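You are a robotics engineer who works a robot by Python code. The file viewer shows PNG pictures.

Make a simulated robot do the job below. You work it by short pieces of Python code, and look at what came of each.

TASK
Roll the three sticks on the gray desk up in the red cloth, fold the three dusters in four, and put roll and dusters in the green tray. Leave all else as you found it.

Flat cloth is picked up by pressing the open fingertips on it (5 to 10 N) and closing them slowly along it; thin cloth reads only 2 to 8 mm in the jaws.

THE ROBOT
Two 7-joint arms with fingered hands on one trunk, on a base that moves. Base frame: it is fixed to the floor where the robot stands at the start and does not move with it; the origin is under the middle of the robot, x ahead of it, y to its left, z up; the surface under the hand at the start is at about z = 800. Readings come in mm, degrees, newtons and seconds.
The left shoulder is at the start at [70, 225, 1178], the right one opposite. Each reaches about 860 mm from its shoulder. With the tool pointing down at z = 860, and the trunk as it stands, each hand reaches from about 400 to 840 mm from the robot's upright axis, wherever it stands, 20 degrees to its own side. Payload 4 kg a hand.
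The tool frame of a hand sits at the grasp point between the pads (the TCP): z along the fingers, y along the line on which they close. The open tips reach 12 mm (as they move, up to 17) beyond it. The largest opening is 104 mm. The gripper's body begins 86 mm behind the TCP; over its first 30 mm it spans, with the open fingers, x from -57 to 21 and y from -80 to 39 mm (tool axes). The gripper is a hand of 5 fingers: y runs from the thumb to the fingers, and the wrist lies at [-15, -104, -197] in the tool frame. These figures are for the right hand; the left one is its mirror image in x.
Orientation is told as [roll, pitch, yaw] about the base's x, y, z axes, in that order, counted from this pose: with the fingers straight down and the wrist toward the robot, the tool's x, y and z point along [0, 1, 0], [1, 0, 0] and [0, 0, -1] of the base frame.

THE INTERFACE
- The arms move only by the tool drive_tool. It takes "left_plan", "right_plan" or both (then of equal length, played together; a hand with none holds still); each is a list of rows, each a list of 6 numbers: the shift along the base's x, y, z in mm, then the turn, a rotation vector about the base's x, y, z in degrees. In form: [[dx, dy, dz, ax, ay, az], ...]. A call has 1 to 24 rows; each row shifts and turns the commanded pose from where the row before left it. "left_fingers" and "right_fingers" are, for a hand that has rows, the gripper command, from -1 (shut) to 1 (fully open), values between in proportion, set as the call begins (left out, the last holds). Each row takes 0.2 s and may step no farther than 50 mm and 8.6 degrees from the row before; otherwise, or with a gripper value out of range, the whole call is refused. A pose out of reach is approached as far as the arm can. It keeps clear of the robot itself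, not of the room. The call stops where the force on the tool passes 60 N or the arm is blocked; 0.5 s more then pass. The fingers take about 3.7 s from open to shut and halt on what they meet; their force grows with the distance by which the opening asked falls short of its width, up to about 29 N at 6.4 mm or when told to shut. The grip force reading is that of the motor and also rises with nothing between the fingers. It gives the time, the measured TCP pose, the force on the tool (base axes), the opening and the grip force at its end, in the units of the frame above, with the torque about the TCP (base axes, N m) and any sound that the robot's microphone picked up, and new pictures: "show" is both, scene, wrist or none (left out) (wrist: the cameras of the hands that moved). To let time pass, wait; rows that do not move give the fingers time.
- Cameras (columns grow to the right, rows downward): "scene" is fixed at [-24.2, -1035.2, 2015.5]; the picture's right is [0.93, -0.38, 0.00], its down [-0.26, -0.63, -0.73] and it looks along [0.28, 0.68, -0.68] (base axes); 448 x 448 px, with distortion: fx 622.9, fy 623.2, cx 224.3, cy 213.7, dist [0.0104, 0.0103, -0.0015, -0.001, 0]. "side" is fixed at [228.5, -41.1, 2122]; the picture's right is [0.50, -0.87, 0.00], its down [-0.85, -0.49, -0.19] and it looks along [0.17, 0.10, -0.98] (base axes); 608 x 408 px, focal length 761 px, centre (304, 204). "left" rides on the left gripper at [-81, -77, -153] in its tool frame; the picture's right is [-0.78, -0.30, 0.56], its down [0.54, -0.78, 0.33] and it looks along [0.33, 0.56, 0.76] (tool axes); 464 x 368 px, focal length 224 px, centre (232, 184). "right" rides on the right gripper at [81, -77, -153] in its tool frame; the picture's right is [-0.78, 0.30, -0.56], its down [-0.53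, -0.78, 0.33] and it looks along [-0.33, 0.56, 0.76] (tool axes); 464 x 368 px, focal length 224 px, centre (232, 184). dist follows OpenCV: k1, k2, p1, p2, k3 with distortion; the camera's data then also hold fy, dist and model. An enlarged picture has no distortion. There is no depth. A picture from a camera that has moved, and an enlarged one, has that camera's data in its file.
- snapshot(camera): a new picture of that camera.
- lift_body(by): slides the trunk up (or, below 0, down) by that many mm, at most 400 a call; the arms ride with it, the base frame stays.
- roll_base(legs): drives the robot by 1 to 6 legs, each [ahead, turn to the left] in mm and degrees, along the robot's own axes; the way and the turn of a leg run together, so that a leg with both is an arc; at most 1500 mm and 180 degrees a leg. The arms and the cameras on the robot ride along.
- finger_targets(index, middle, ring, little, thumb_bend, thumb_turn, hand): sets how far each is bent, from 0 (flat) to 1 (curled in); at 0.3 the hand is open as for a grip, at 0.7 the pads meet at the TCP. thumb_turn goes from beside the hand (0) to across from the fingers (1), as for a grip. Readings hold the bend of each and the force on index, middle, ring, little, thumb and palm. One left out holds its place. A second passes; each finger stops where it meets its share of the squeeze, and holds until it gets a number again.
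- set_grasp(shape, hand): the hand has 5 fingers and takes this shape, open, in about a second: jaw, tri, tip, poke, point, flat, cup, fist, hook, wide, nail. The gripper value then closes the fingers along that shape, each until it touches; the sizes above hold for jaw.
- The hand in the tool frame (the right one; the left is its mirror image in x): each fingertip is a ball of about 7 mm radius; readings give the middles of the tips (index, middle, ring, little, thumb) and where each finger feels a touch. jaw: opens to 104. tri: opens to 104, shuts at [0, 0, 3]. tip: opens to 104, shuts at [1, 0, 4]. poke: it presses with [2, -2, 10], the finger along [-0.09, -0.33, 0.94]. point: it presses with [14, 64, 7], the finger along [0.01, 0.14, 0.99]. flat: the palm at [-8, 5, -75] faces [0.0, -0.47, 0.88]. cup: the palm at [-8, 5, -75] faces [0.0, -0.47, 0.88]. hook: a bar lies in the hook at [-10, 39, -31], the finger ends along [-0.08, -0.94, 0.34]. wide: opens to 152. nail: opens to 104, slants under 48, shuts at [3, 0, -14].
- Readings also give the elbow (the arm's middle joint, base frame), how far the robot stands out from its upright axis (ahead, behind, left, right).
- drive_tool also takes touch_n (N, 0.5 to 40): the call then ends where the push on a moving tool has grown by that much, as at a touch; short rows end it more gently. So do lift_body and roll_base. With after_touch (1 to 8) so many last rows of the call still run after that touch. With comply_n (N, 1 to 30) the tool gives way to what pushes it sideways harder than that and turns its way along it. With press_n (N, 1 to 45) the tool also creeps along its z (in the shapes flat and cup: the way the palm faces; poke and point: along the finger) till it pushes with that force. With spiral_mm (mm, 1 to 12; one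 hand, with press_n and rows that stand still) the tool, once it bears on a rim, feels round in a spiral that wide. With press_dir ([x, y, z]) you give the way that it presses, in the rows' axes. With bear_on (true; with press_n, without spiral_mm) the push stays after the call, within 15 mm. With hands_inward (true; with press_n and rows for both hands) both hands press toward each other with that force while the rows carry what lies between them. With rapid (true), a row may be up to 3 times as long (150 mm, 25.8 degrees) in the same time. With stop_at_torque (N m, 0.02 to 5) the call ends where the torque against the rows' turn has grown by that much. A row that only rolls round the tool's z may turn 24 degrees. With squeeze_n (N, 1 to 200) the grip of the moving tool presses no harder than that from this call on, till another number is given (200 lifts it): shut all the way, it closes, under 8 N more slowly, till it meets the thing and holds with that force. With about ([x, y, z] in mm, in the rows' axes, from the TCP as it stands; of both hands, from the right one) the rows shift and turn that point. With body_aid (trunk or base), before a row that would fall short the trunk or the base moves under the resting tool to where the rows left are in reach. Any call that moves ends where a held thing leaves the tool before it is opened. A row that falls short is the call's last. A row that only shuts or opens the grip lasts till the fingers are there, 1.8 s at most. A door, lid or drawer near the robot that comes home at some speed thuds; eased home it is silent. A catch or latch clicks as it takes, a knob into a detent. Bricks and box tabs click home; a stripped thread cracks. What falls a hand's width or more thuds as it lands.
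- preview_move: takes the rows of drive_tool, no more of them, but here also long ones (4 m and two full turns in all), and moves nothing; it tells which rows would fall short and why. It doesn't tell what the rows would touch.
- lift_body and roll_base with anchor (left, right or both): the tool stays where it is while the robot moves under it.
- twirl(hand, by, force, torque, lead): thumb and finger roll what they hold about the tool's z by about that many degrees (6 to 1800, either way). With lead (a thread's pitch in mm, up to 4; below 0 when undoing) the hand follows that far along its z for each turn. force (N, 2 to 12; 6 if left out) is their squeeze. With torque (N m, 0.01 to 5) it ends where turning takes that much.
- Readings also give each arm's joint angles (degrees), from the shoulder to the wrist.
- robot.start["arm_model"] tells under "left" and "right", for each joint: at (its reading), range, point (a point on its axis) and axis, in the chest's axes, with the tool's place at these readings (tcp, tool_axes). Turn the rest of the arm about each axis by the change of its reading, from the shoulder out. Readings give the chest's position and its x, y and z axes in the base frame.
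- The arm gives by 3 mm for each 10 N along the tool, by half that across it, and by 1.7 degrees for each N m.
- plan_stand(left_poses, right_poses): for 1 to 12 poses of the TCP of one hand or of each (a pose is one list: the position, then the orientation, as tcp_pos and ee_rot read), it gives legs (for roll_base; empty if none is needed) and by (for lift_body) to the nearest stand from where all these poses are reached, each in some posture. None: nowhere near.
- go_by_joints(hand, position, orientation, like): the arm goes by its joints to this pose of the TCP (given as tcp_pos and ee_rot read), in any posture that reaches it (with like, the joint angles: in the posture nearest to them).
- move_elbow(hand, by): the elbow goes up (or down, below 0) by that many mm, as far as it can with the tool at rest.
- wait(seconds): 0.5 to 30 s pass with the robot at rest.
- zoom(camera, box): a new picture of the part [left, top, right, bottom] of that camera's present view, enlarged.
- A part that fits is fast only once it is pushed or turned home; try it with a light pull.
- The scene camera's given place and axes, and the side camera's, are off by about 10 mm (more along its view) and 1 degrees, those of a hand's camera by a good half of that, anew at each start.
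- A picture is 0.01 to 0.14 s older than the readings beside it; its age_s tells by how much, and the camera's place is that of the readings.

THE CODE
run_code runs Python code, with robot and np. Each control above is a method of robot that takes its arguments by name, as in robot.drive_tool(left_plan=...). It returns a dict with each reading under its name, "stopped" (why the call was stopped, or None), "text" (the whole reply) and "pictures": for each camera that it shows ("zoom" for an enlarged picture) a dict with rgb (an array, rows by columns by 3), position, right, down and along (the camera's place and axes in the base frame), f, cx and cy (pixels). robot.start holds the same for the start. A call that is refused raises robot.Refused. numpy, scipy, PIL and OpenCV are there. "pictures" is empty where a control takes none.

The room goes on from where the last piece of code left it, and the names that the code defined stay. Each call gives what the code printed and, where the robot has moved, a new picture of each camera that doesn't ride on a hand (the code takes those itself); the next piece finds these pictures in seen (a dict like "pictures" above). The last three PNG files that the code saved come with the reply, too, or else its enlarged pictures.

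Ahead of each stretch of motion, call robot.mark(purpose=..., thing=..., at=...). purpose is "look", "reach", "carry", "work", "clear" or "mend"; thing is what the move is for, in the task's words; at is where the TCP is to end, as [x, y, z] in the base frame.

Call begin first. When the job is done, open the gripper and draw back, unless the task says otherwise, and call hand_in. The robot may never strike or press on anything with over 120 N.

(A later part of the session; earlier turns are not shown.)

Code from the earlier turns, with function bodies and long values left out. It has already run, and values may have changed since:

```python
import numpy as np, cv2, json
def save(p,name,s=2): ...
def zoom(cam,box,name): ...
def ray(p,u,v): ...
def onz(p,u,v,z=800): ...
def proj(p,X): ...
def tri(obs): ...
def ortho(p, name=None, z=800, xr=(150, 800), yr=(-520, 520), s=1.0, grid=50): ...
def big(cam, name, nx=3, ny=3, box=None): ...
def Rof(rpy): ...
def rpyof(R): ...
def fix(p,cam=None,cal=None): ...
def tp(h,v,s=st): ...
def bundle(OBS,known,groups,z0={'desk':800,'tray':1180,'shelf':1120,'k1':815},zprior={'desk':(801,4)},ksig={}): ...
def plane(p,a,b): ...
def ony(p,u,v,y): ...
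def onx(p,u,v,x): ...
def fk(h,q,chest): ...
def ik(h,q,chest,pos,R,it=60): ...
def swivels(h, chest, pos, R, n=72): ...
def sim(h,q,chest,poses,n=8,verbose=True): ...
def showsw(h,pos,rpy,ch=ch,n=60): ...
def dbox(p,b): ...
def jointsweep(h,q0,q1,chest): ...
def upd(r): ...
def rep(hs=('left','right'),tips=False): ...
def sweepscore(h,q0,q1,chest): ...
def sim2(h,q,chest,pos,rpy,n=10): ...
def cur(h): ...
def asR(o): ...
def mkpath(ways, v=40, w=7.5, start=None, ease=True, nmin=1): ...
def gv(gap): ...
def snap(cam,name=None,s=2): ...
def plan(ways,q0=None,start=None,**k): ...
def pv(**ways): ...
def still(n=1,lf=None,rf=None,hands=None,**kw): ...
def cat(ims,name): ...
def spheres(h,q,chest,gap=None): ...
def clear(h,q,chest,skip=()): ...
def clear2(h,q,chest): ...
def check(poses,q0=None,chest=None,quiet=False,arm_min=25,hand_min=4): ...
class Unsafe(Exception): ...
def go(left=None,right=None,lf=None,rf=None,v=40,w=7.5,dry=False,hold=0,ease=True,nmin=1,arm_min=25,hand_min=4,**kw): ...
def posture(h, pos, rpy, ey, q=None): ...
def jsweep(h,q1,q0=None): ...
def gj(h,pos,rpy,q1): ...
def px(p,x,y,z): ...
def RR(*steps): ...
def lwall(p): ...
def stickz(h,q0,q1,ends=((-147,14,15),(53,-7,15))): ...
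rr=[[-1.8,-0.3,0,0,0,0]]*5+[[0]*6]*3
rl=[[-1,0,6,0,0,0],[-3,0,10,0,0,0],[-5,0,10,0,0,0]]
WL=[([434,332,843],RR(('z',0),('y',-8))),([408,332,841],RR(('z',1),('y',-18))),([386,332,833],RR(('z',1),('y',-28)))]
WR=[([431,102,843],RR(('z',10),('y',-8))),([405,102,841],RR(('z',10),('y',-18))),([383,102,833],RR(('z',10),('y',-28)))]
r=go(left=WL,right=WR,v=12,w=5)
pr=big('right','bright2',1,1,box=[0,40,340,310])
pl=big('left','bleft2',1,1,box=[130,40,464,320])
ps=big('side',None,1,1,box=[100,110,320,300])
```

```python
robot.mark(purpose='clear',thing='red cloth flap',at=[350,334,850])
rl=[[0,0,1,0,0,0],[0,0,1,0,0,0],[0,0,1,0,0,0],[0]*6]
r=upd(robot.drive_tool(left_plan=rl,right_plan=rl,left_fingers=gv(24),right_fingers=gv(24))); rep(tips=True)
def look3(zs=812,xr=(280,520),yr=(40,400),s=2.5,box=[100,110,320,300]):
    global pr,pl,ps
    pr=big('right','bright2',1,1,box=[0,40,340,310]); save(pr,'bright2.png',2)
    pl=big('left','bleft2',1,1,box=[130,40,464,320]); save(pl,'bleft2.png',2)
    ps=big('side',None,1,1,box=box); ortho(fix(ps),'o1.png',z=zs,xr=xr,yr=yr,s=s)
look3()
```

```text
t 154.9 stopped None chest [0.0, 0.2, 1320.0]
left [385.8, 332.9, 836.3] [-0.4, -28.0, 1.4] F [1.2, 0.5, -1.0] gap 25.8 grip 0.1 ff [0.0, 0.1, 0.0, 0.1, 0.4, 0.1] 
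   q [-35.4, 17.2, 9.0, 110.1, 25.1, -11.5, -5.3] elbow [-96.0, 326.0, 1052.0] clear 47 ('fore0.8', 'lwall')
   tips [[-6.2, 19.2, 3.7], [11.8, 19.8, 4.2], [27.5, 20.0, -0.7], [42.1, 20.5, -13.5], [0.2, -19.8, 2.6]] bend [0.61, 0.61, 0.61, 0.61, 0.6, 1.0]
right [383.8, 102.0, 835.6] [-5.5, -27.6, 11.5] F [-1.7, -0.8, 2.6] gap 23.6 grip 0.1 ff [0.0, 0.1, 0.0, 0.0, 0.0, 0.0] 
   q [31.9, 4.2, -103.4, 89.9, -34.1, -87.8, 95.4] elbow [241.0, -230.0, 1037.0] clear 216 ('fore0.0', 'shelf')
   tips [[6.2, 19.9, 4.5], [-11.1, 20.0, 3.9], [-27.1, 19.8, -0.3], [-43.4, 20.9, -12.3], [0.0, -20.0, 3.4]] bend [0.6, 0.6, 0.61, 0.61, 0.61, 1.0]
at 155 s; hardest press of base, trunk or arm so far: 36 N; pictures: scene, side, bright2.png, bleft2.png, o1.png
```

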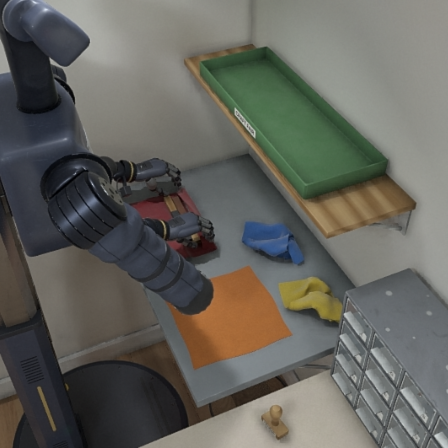

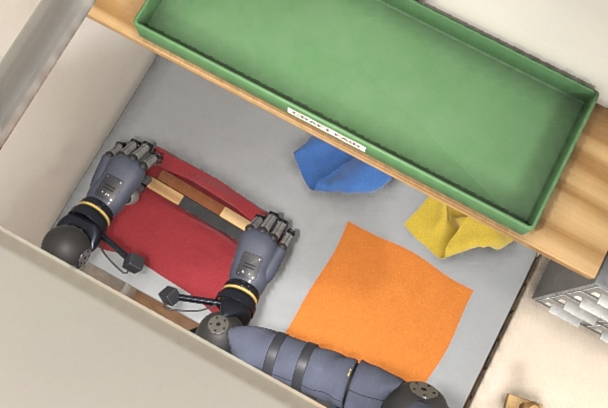

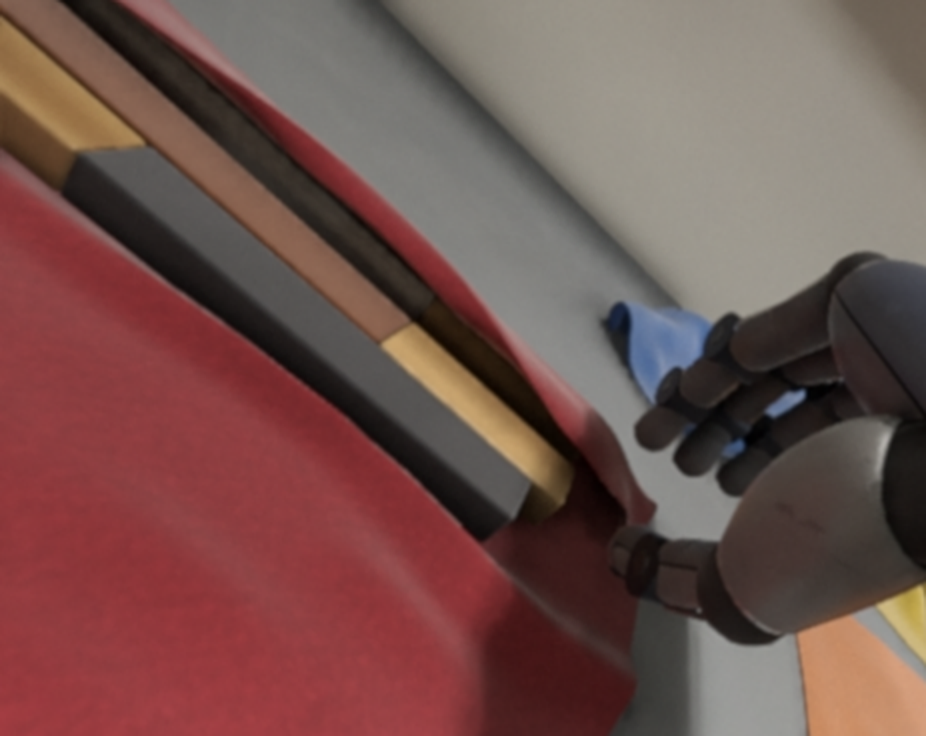

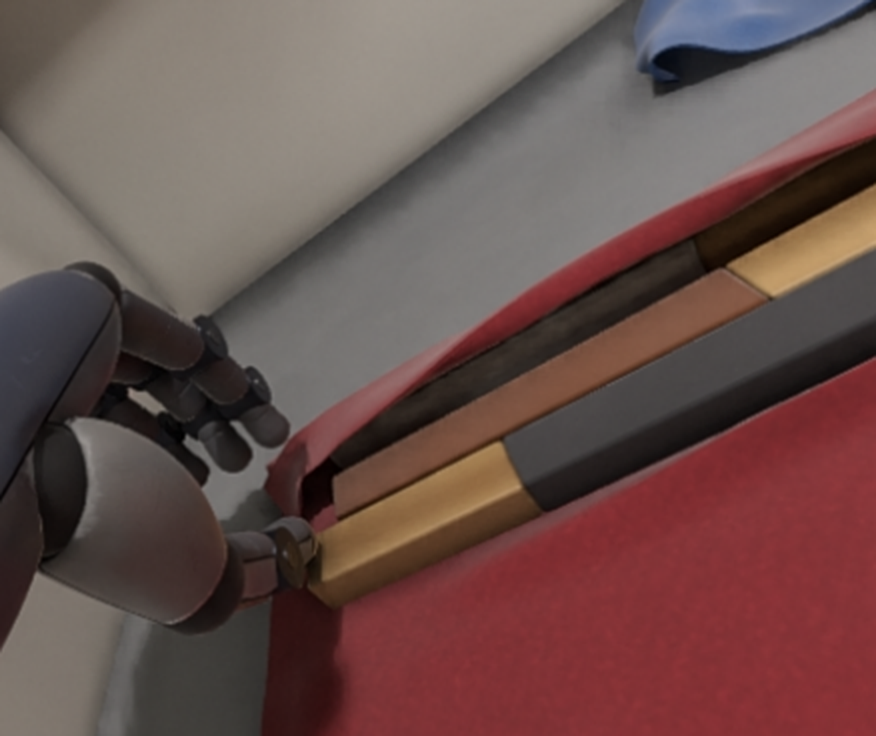

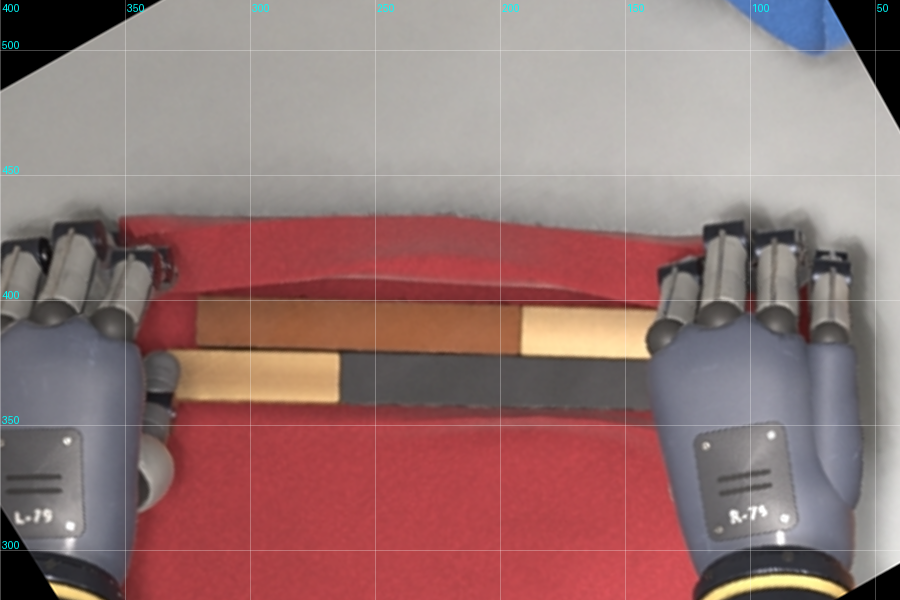

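```python
z1=zoom('scene',[150,170,240,270],'z1'); save(z1,'z1.png',2)
z2=zoom('right',[190,150,290,260],'z2'); save(z2,'z2.png',2)
z3=zoom('left',[200,170,300,280],'z3'); save(z3,'z3.png',2)
```

```text
z1 (448, 448, 3) 2791.8 355.0 195.8
z2 (368, 464, 3) 750.7 205.2 113.7
z3 (368, 464, 3) 750.7 171.8 46.8
at 155 s; hardest press of base, trunk or arm so far: 36 N; pictures: z1.png, z2.png, z3.png
```

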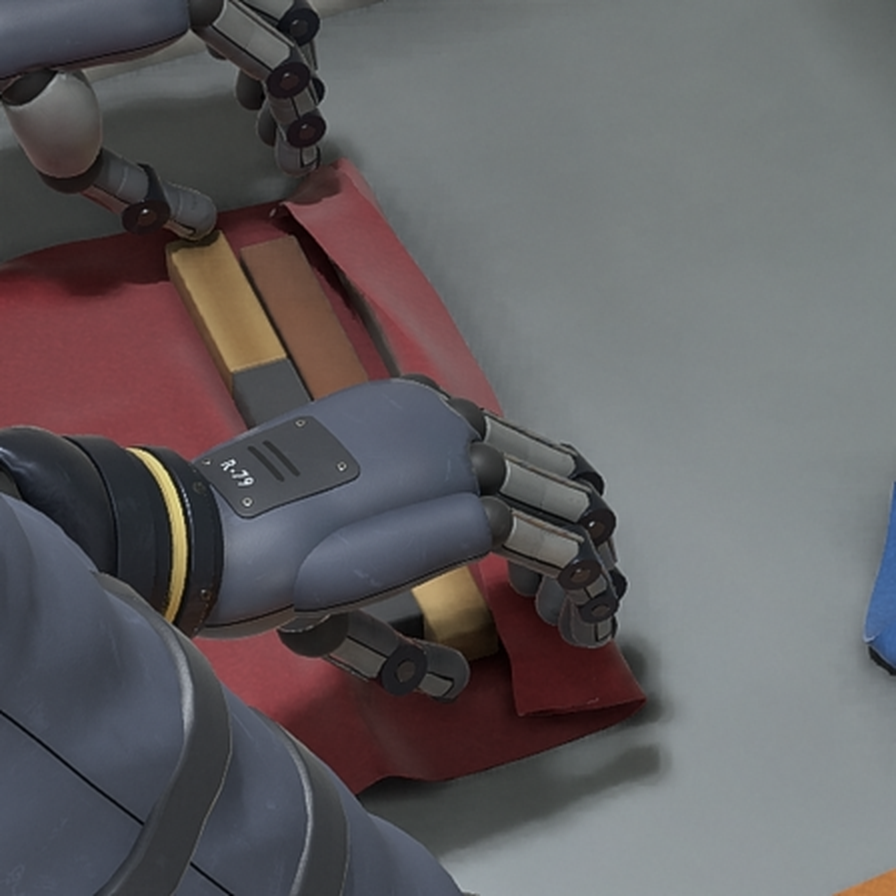

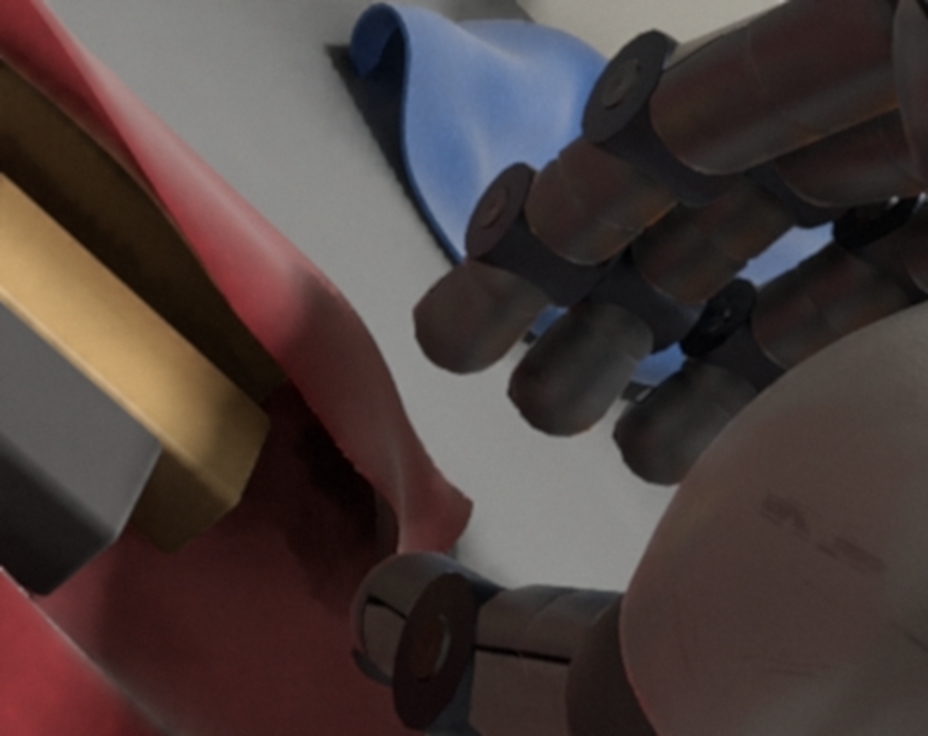

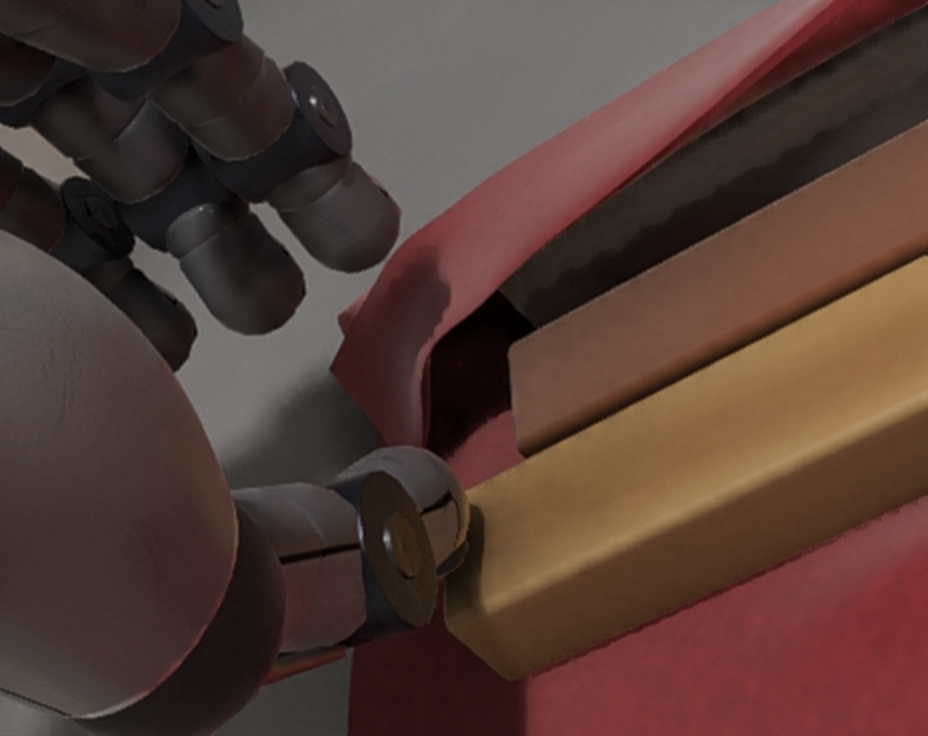

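```python
def at(point,R,off): 
    R=asR(R); return (np.array(point,float)-R@np.array(off,float),R)
RLs=Rof([0,25,0]); RRs=Rof([0,25,38]); oL=[2.5,20,4]; oR=[-2.5,20,4]
pre_L=[([388,331,856],RR(('z',1),('y',-18))),at([443,305,842],RLs,oL),at([445,303,812],RLs,oL)]
pre_R=[([387,103,856],RR(('z',14),('y',-18))),at([443,133,842],RRs,oR),at([444,135,812],RRs,oR)]
prof=[(436,813),(428,822),(419,829),(400,829.5),(385,827),(362,825.5),(345,829)]
sw_L=[at([x+1,303,z],RLs,oL) for x,z in prof]; sw_R=[at([x,135,z],RRs,oR) for x,z in prof]
go(left=pre_L+sw_L,right=pre_R+sw_R,dry=True)
```

```text
chk left 13 rows q [-14.  21.   3. 117.  21. -90.   7.] elbow [  13.  347. 1018.] err 0.0 margin 22 arm 28 ('fore0.0', 'lwall') hand 49 ('hand14', 'lwall')
 chk right 13 rows q [ 45.  -1. -90.  86.  36. -80.  51.] elbow [ 305. -200. 1089.] err 0.0 margin 19 arm 66 ('fore0.8', 'shelf') hand 60 ('hand10', 'desk')
13 rows; every row is in reach
at 155 s; hardest press of base, trunk or arm so far: 36 N; pictures: scene, side
```

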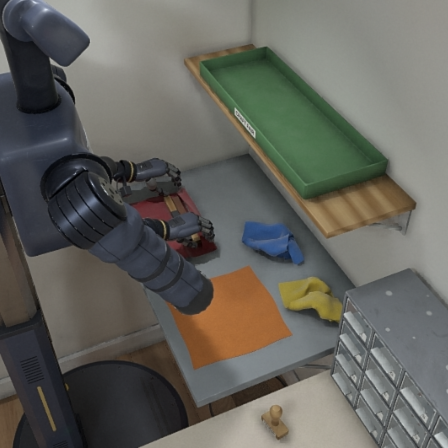

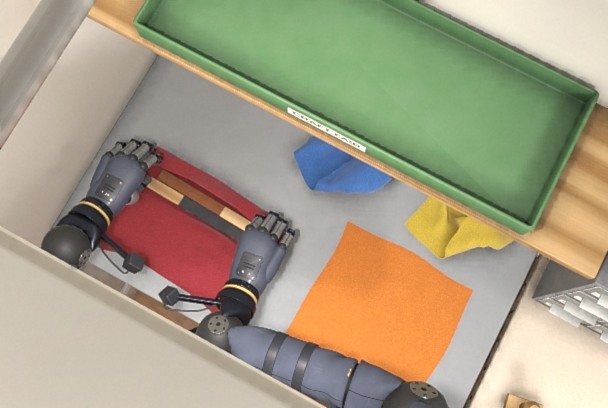

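```python
RLs=Rof([0,28,1]); RRs=Rof([0,28,38]); oL=[2.5,24,4]; oR=[-2.5,24,4]
pre_L=[([388,331,856],RR(('z',1),('y',-18))),at([444,305,845],RLs,oL),at([446,303,812],RLs,oL)]
pre_R=[([387,103,856],RR(('z',14),('y',-18))),at([444,133,845],RRs,oR),at([444,135,812],RRs,oR)]
robot.mark(purpose='reach',thing='red cloth flap',at=[426,300,827])
r=go(left=pre_L,right=pre_R,v=25,lf=gv(33),rf=gv(33)); rep()
look3()
z1=zoom('scene',[150,170,240,270],'z1'); save(z1,'bleft2.png',2)
```

```text
t 157.6 stopped None chest [0.7, 0.3, 1319.9]
left [426.8, 299.7, 826.0] [-0.2, 28.2, 1.0] F [0.9, 0.2, 0.8] gap 32.2 grip 0.0 ff [0.0, 0.0, 0.1, 0.0, 0.0, 0.0] 
   q [5.5, 19.5, -2.8, 96.3, 19.3, -91.7, 5.8] elbow [120.0, 334.0, 1012.0] clear 42 ('fore0.0', 'lwall')
right [426.8, 124.7, 826.9] [0.0, 28.1, 37.8] F [0.6, 0.6, -0.3] gap 33.8 grip 0.0 ff [0.1, 0.0, 0.1, 0.0, 0.1, 0.1] 
   q [51.6, -6.2, -86.8, 63.1, 47.1, -72.2, 35.3] elbow [326.0, -170.0, 1118.0] clear 76 ('fore0.8', 'shelf')
z1 (448, 448, 3) 2791.8 355.0 195.8
at 158 s; hardest press of base, trunk or arm so far: 36 N; pictures: scene, side, o1.png, z1.png, bleft2.png
```

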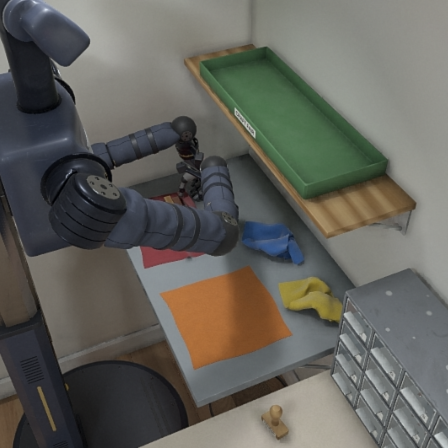

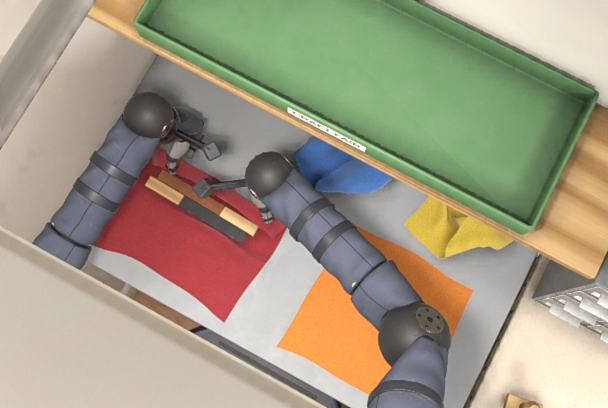

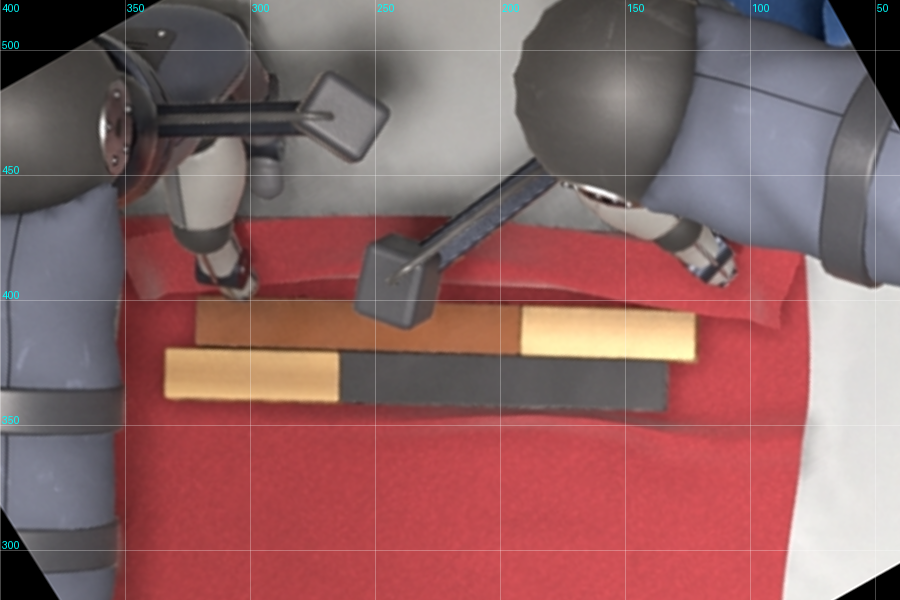

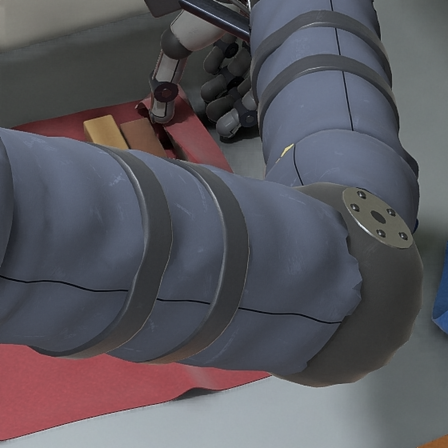

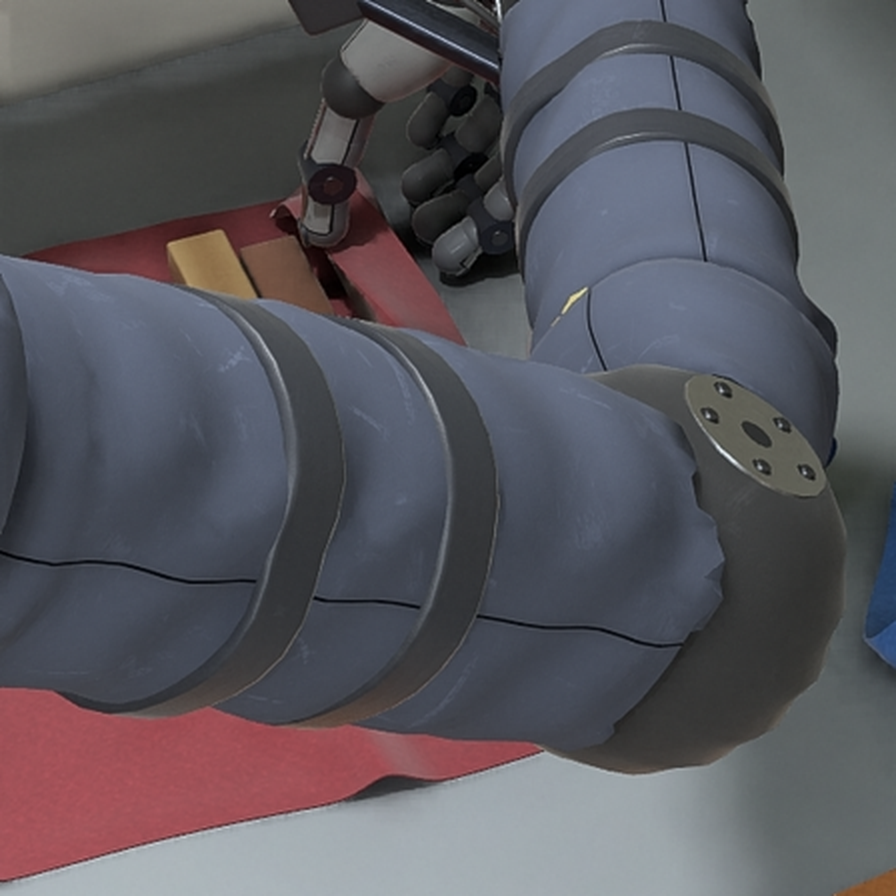

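```python
pr=big('right','bright2',2,2,box=[60,80,340,310])
pl=big('left','bleft2',2,2,box=[130,80,410,310])
```

```text
at 158 s; hardest press of base, trunk or arm so far: 36 N; pictures: bright2.png, bleft2.png
```

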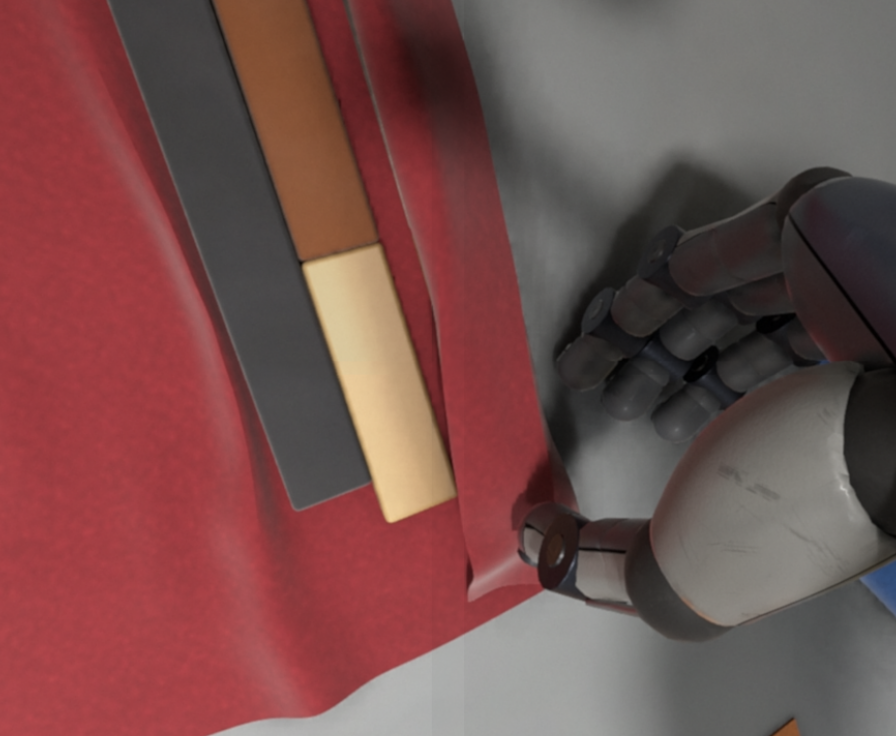

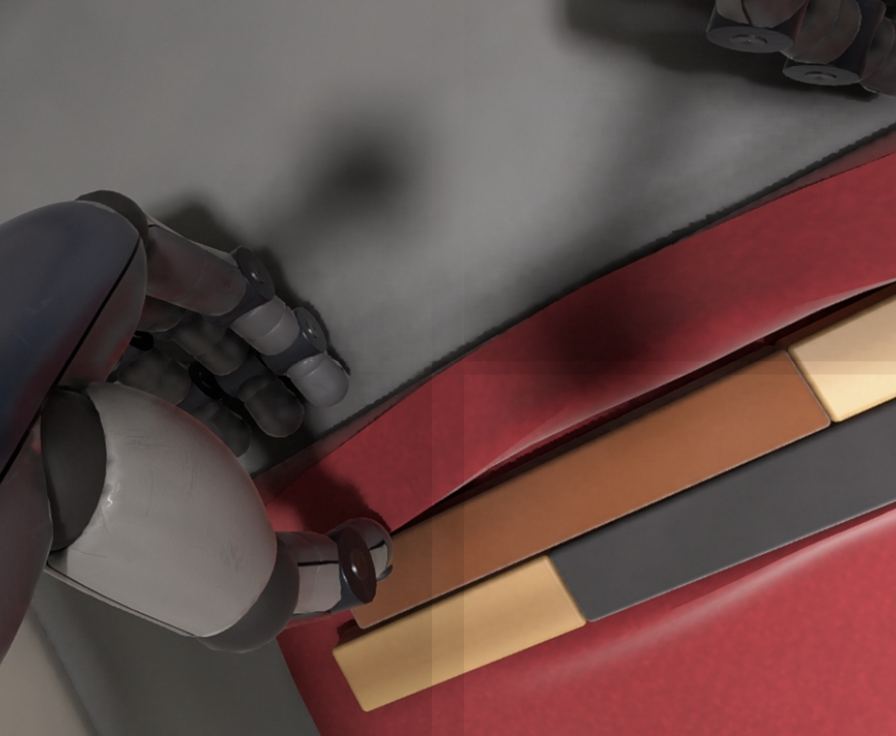

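```python
robot.mark(purpose='work',thing='roll the red cloth over the sticks',at=[330,300,840])
prof=[(438,813),(431,820.5),(423,828),(412,829.5),(398,828.5),(386,826)]
sw_L=[at([x+1,303,z],RLs,oL) for x,z in prof]; sw_R=[at([x,135,z],RRs,oR) for x,z in prof]
r=go(left=sw_L,right=sw_R,v=7); rep()
pr=big('right','bright2',1,1,box=[60,80,340,310]); save(pr,'bright2.png',2)
pl=big('left','bleft2',1,1,box=[130,80,410,310]); save(pl,'bleft2.png',2)
ps=big('side',None,1,1,box=[100,110,320,300]); ortho(fix(ps),'o1.png',z=815,xr=(280,520),yr=(40,400),s=2.5)
```

```text
{'left_touch': [None, [14.9, 22.1, 12.2], None, None, None]}
t 160.3 stopped None chest [0.3, 0.1, 1319.8]
left [368.1, 299.6, 841.7] [-0.1, 28.0, 1.0] F [2.5, -1.8, 1.8] gap 32.1 grip 0.0 ff [0.0, 0.4, 0.0, 0.0, 0.0, 0.0] 
   q [-5.0, 21.0, 0.4, 109.5, 20.5, -94.5, 7.6] elbow [63.0, 344.0, 1011.0] clear 32 ('fore0.0', 'lwall')
right [369.7, 125.1, 840.7] [0.0, 27.9, 38.1] F [1.9, 0.3, -0.7] gap 33.9 grip 0.1 ff [0.4, 0.0, 0.0, 0.0, 0.0, 0.0] 
   q [49.2, -2.8, -88.6, 77.4, 43.0, -78.2, 44.5] elbow [319.0, -189.0, 1106.0] clear 103 ('fore0.8', 'shelf')
at 160 s; hardest press of base, trunk or arm so far: 36 N; pictures: scene, side, bright2.png, bleft2.png, o1.png
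```

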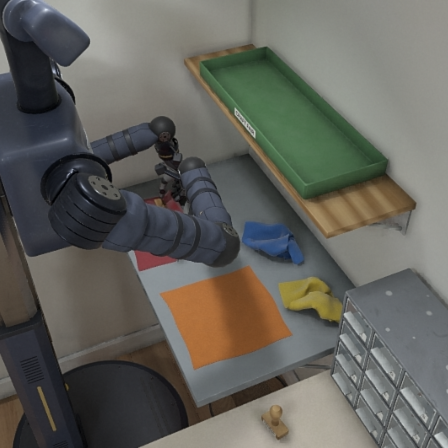

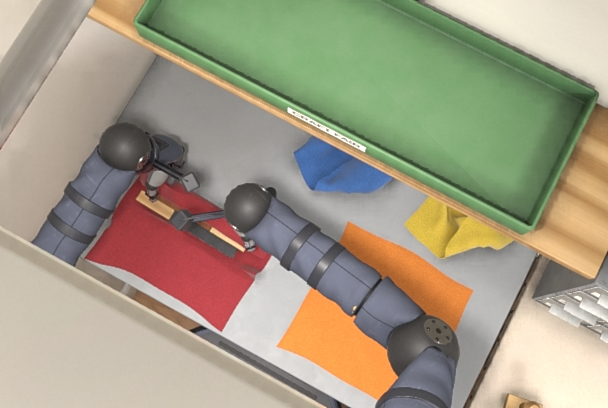

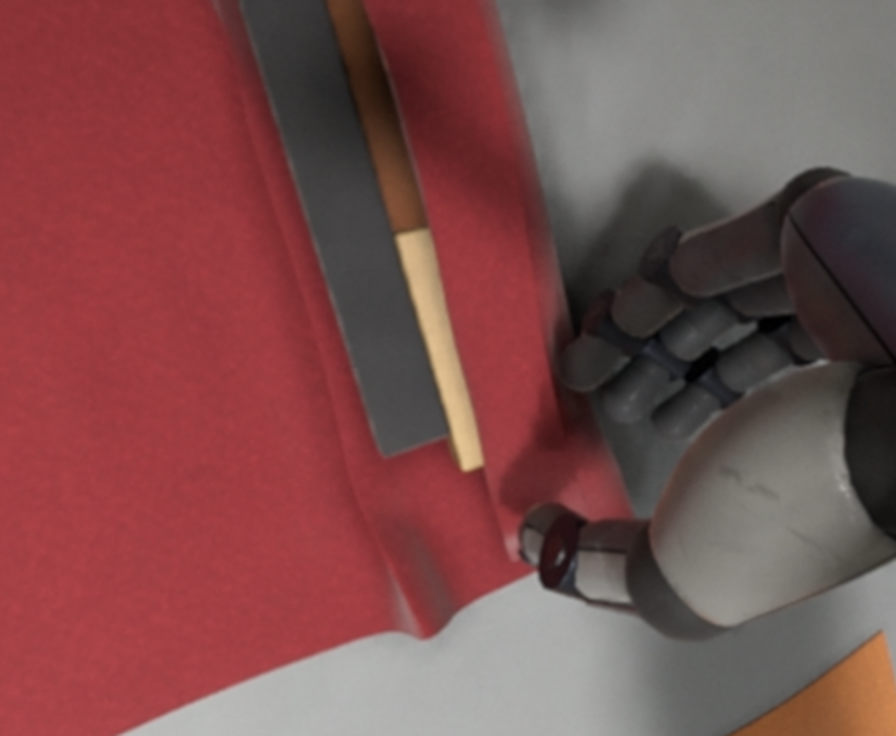

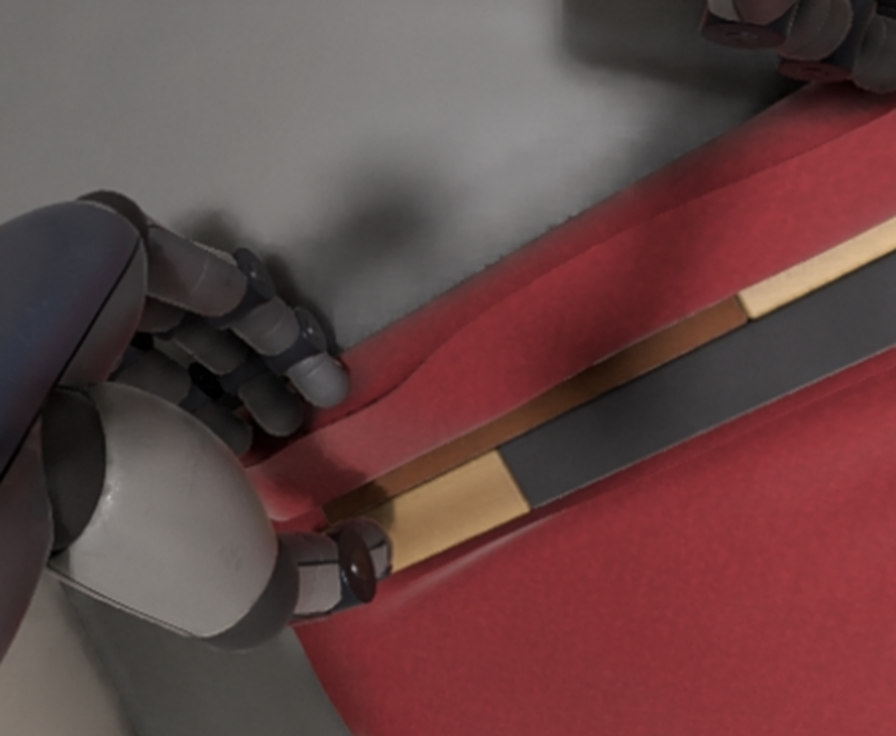

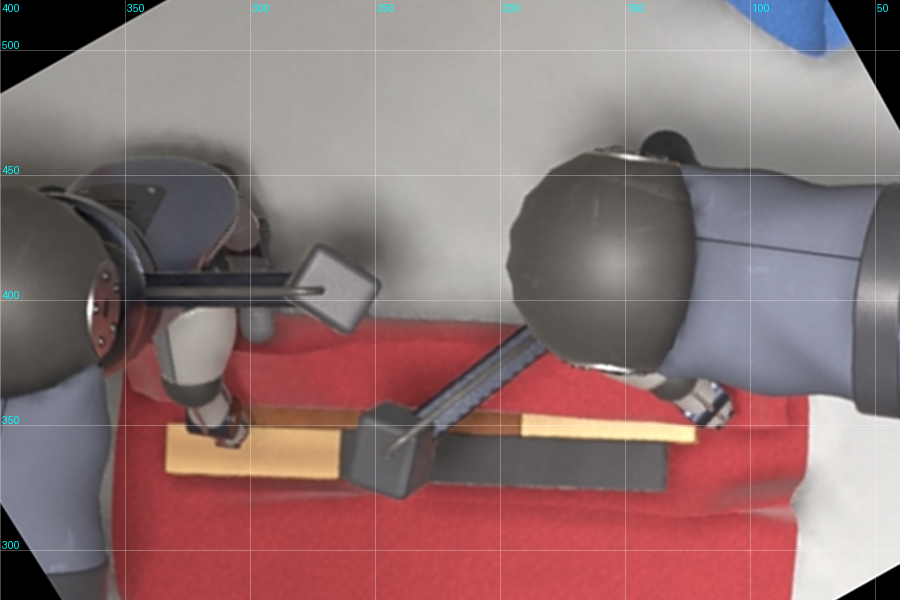

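```python
robot.mark(purpose='reach',thing='hem of the red cloth flap',at=[353,228,832])
pL=cur('left')[0]; pR=cur('right')[0]
Rl=Rof([0,-6,-1])
WL=[(pL+[2,0,14],[0,24,1]),at([378,235,846],Rof([0,2,-1]),[2.5,23.5,4]),at([377.5,230,838],Rl,[2.5,23.5,4])]
WR=[(pR+[4,-3,16],[0,26,38]),([345,40,880],[0,8,38]),([325,10,885],[0,0,36])]
r=go(left=WL,right=WR,v=25); rep()
pr=big('right','bright2',1,1,box=[40,0,320,230]); save(pr,'bright2.png',2)
pl=big('left','bleft2',1,1,box=[130,80,410,310]); save(pl,'bleft2.png',2)
ps=big('side',None,1,1,box=[80,130,300,340]); ortho(fix(ps),'o1.png',z=815,xr=(180,440),yr=(40,400),s=2.5)
```

```text
t 162.3 stopped None chest [0.1, 0.2, 1319.5]
left [352.6, 228.5, 839.7] [0.2, -6.0, -1.0] F [-0.2, -0.2, -1.2] gap 32.9 grip 0.0 ff [0.1, 0.0, 0.0, 0.1, 0.0, 0.0] 
   q [-30.8, 13.3, -4.0, 124.3, 0.4, -49.9, 12.8] elbow [-78.0, 299.0, 1033.0] clear 74 ('fore0.0', 'lwall')
right [324.5, 10.2, 885.3] [0.2, 0.0, 35.9] F [0.9, 0.1, 0.0] gap 34.0 grip 0.0 ff [0.0, 0.0, 0.0, 0.1, 0.0, 0.0] 
   q [42.2, 30.1, -95.3, 123.6, 6.4, -72.0, 65.3] elbow [267.0, -373.0, 1100.0] clear 173 ('fore0.0', 'shelf')
at 162 s; hardest press of base, trunk or arm so far: 36 N; pictures: scene, side, bright2.png, bleft2.png, o1.png
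```

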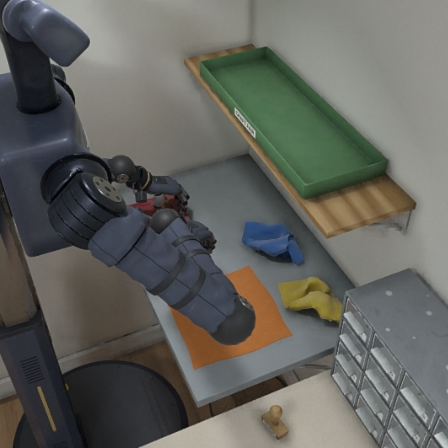

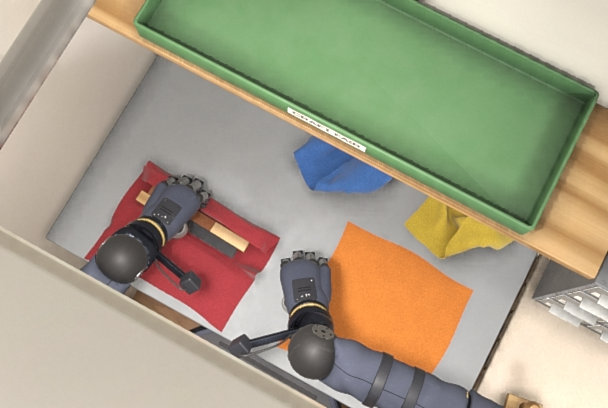

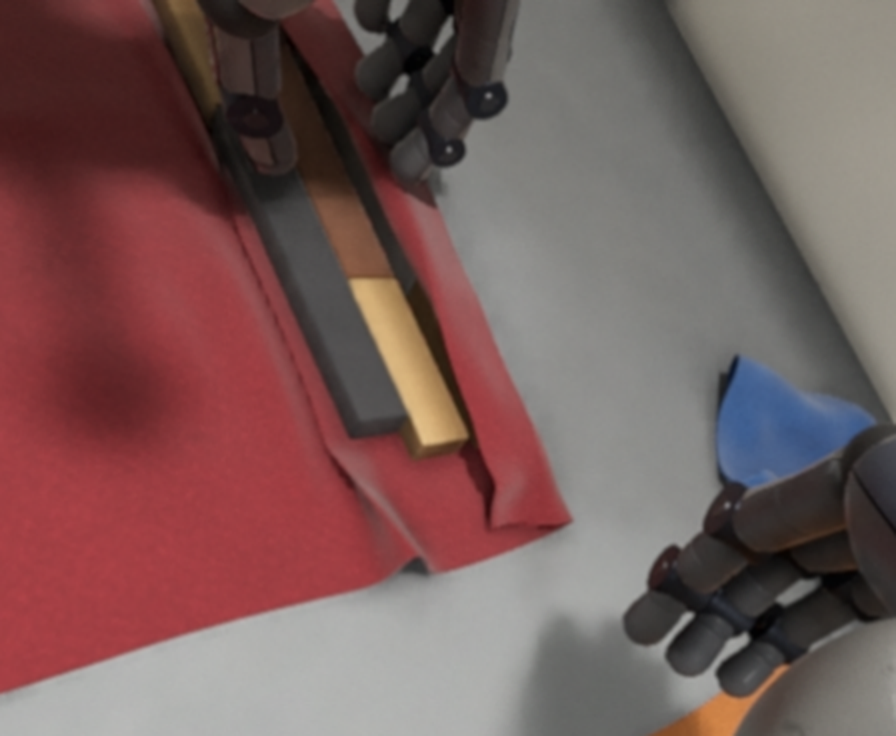

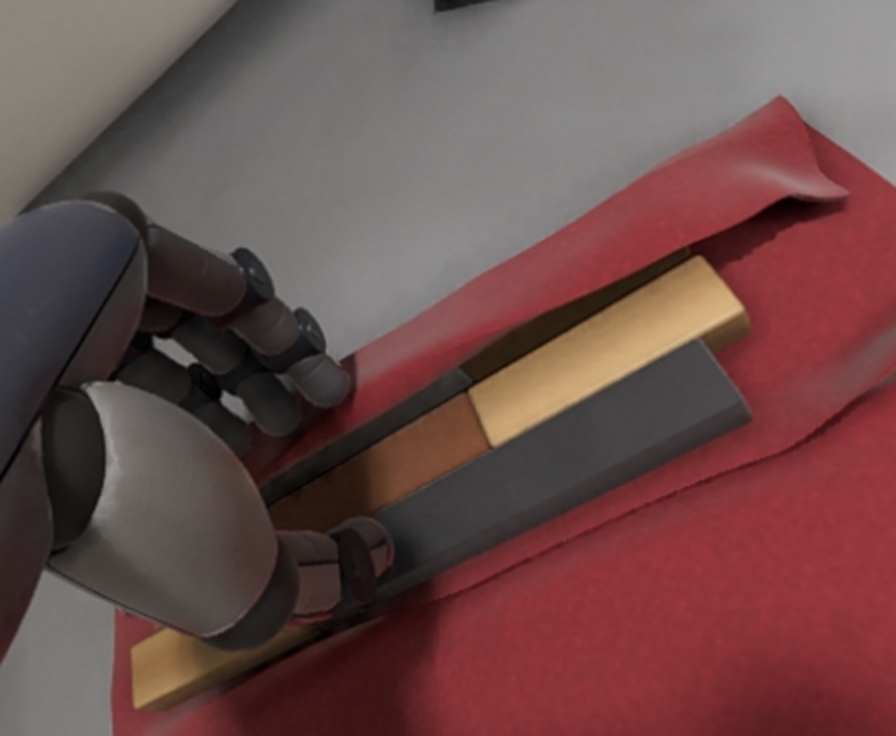

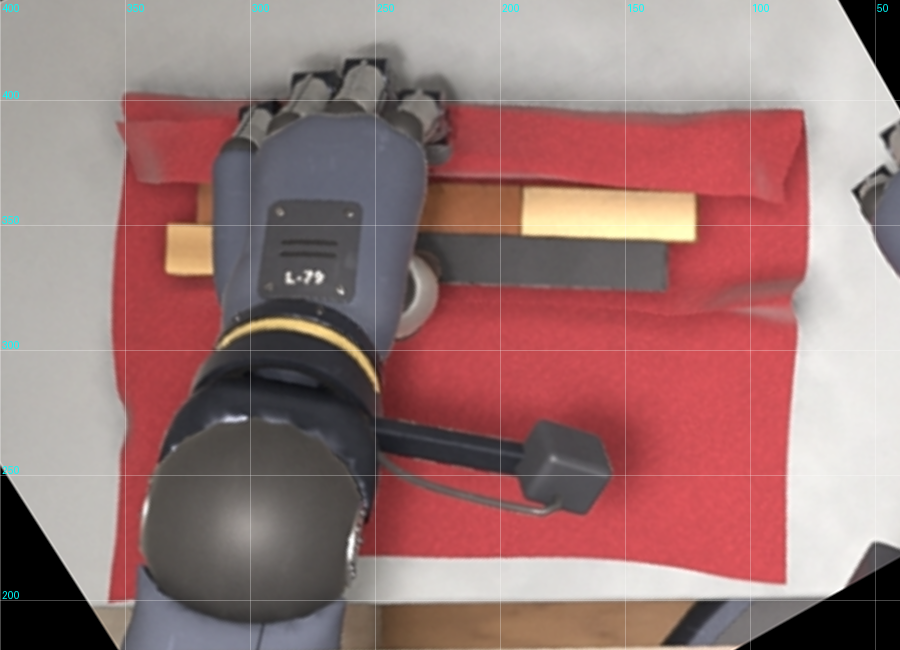

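```python
zr=zoom('right',[150,110,240,190],'zr'); zr['cam']='right'; save(zr,'zr.png',2)
zl=zoom('left',[320,90,410,170],'zl'); zl['cam']='left'; save(zl,'zl.png',2)
zs=zoom('scene',[125,180,185,235],'zs'); zs['cam']='scene'; save(zs,'zs.png',2)
```

```text
zr (368, 464, 3) 1032.2 402.2 340.4
zl (368, 464, 3) 1032.2 -379.8 432.4
zs (448, 448, 3) 4654.3 741.1 270.1
at 162 s; hardest press of base, trunk or arm so far: 36 N; pictures: zr.png, zl.png, zs.png
```

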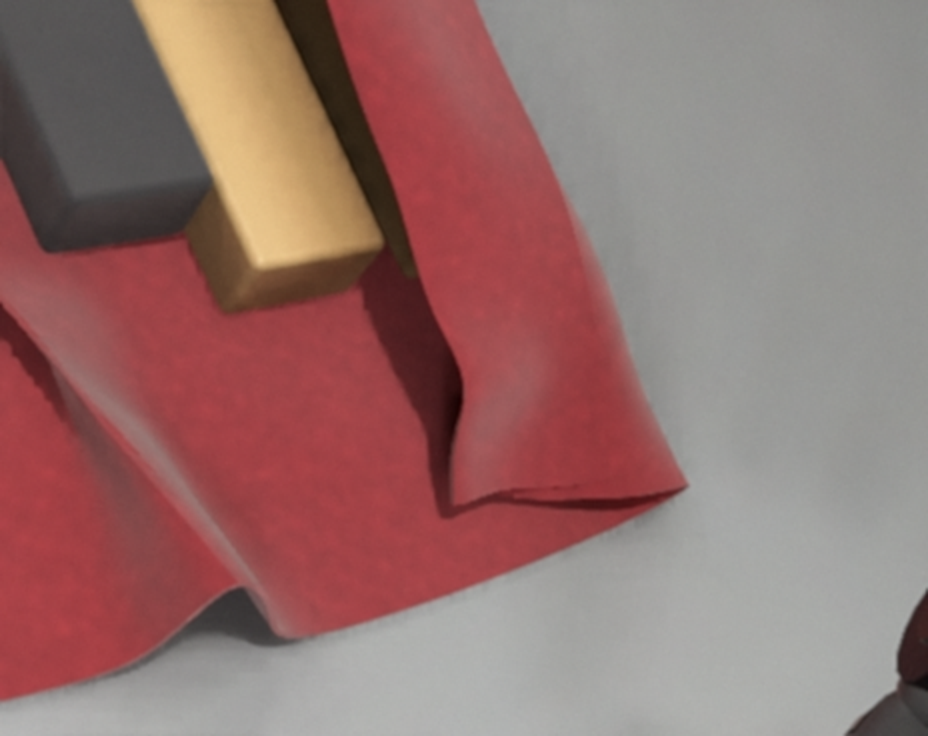

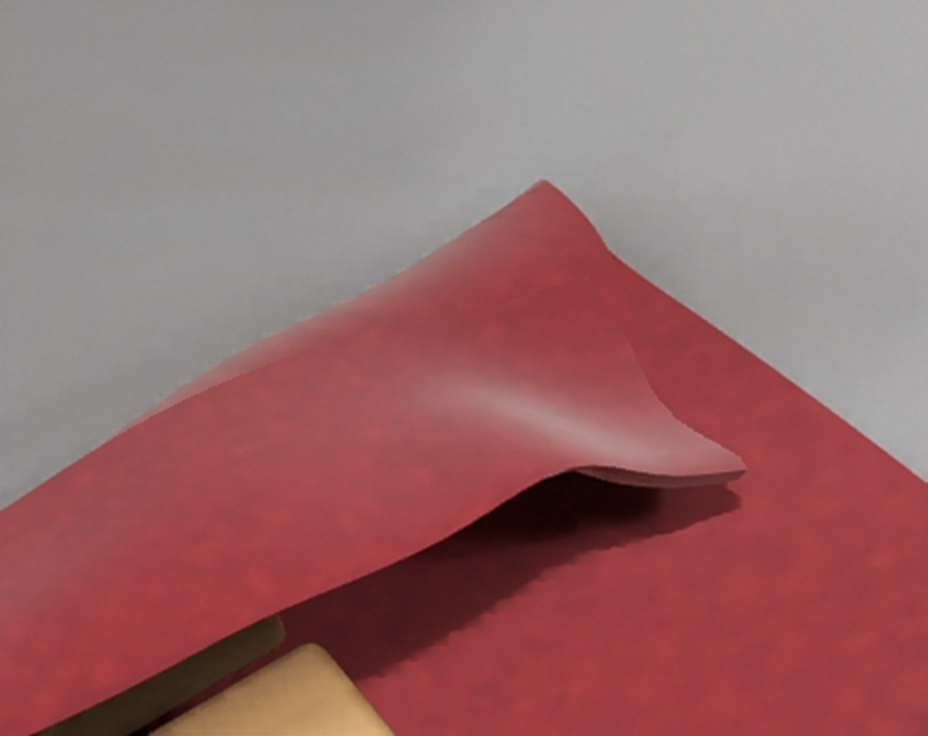

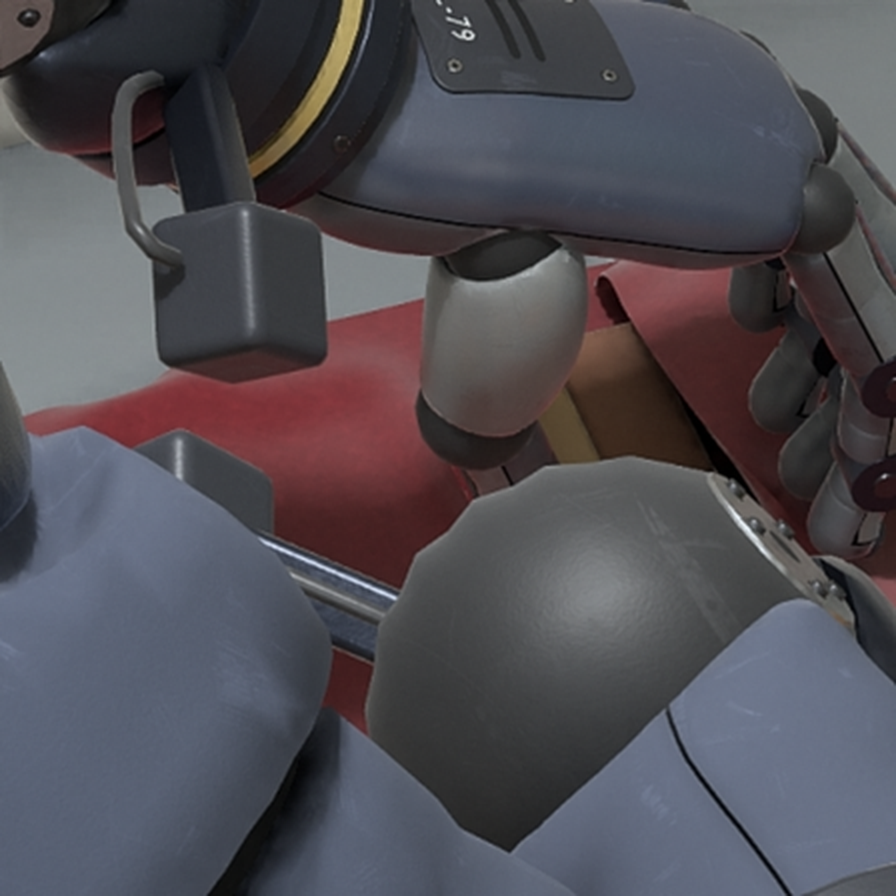

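```python
rep()
p=snap('side','side.png')
p2=snap('scene','scene.png')
```

```text
t 162.3 stopped None chest [0.1, 0.2, 1319.5]
left [352.6, 228.5, 839.7] [0.2, -6.0, -1.0] F [-0.2, -0.2, -1.2] gap 32.9 grip 0.0 ff [0.1, 0.0, 0.0, 0.1, 0.0, 0.0] 
   q [-30.8, 13.3, -4.0, 124.3, 0.4, -49.9, 12.8] elbow [-78.0, 299.0, 1033.0] clear 74 ('fore0.0', 'lwall')
right [324.5, 10.2, 885.3] [0.2, 0.0, 35.9] F [0.9, 0.1, 0.0] gap 34.0 grip 0.0 ff [0.0, 0.0, 0.0, 0.1, 0.0, 0.0] 
   q [42.2, 30.1, -95.3, 123.6, 6.4, -72.0, 65.3] elbow [267.0, -373.0, 1100.0] clear 173 ('fore0.0', 'shelf')
at 162 s; hardest press of base, trunk or arm so far: 36 N; pictures: side.png.png, scene.png.png
```

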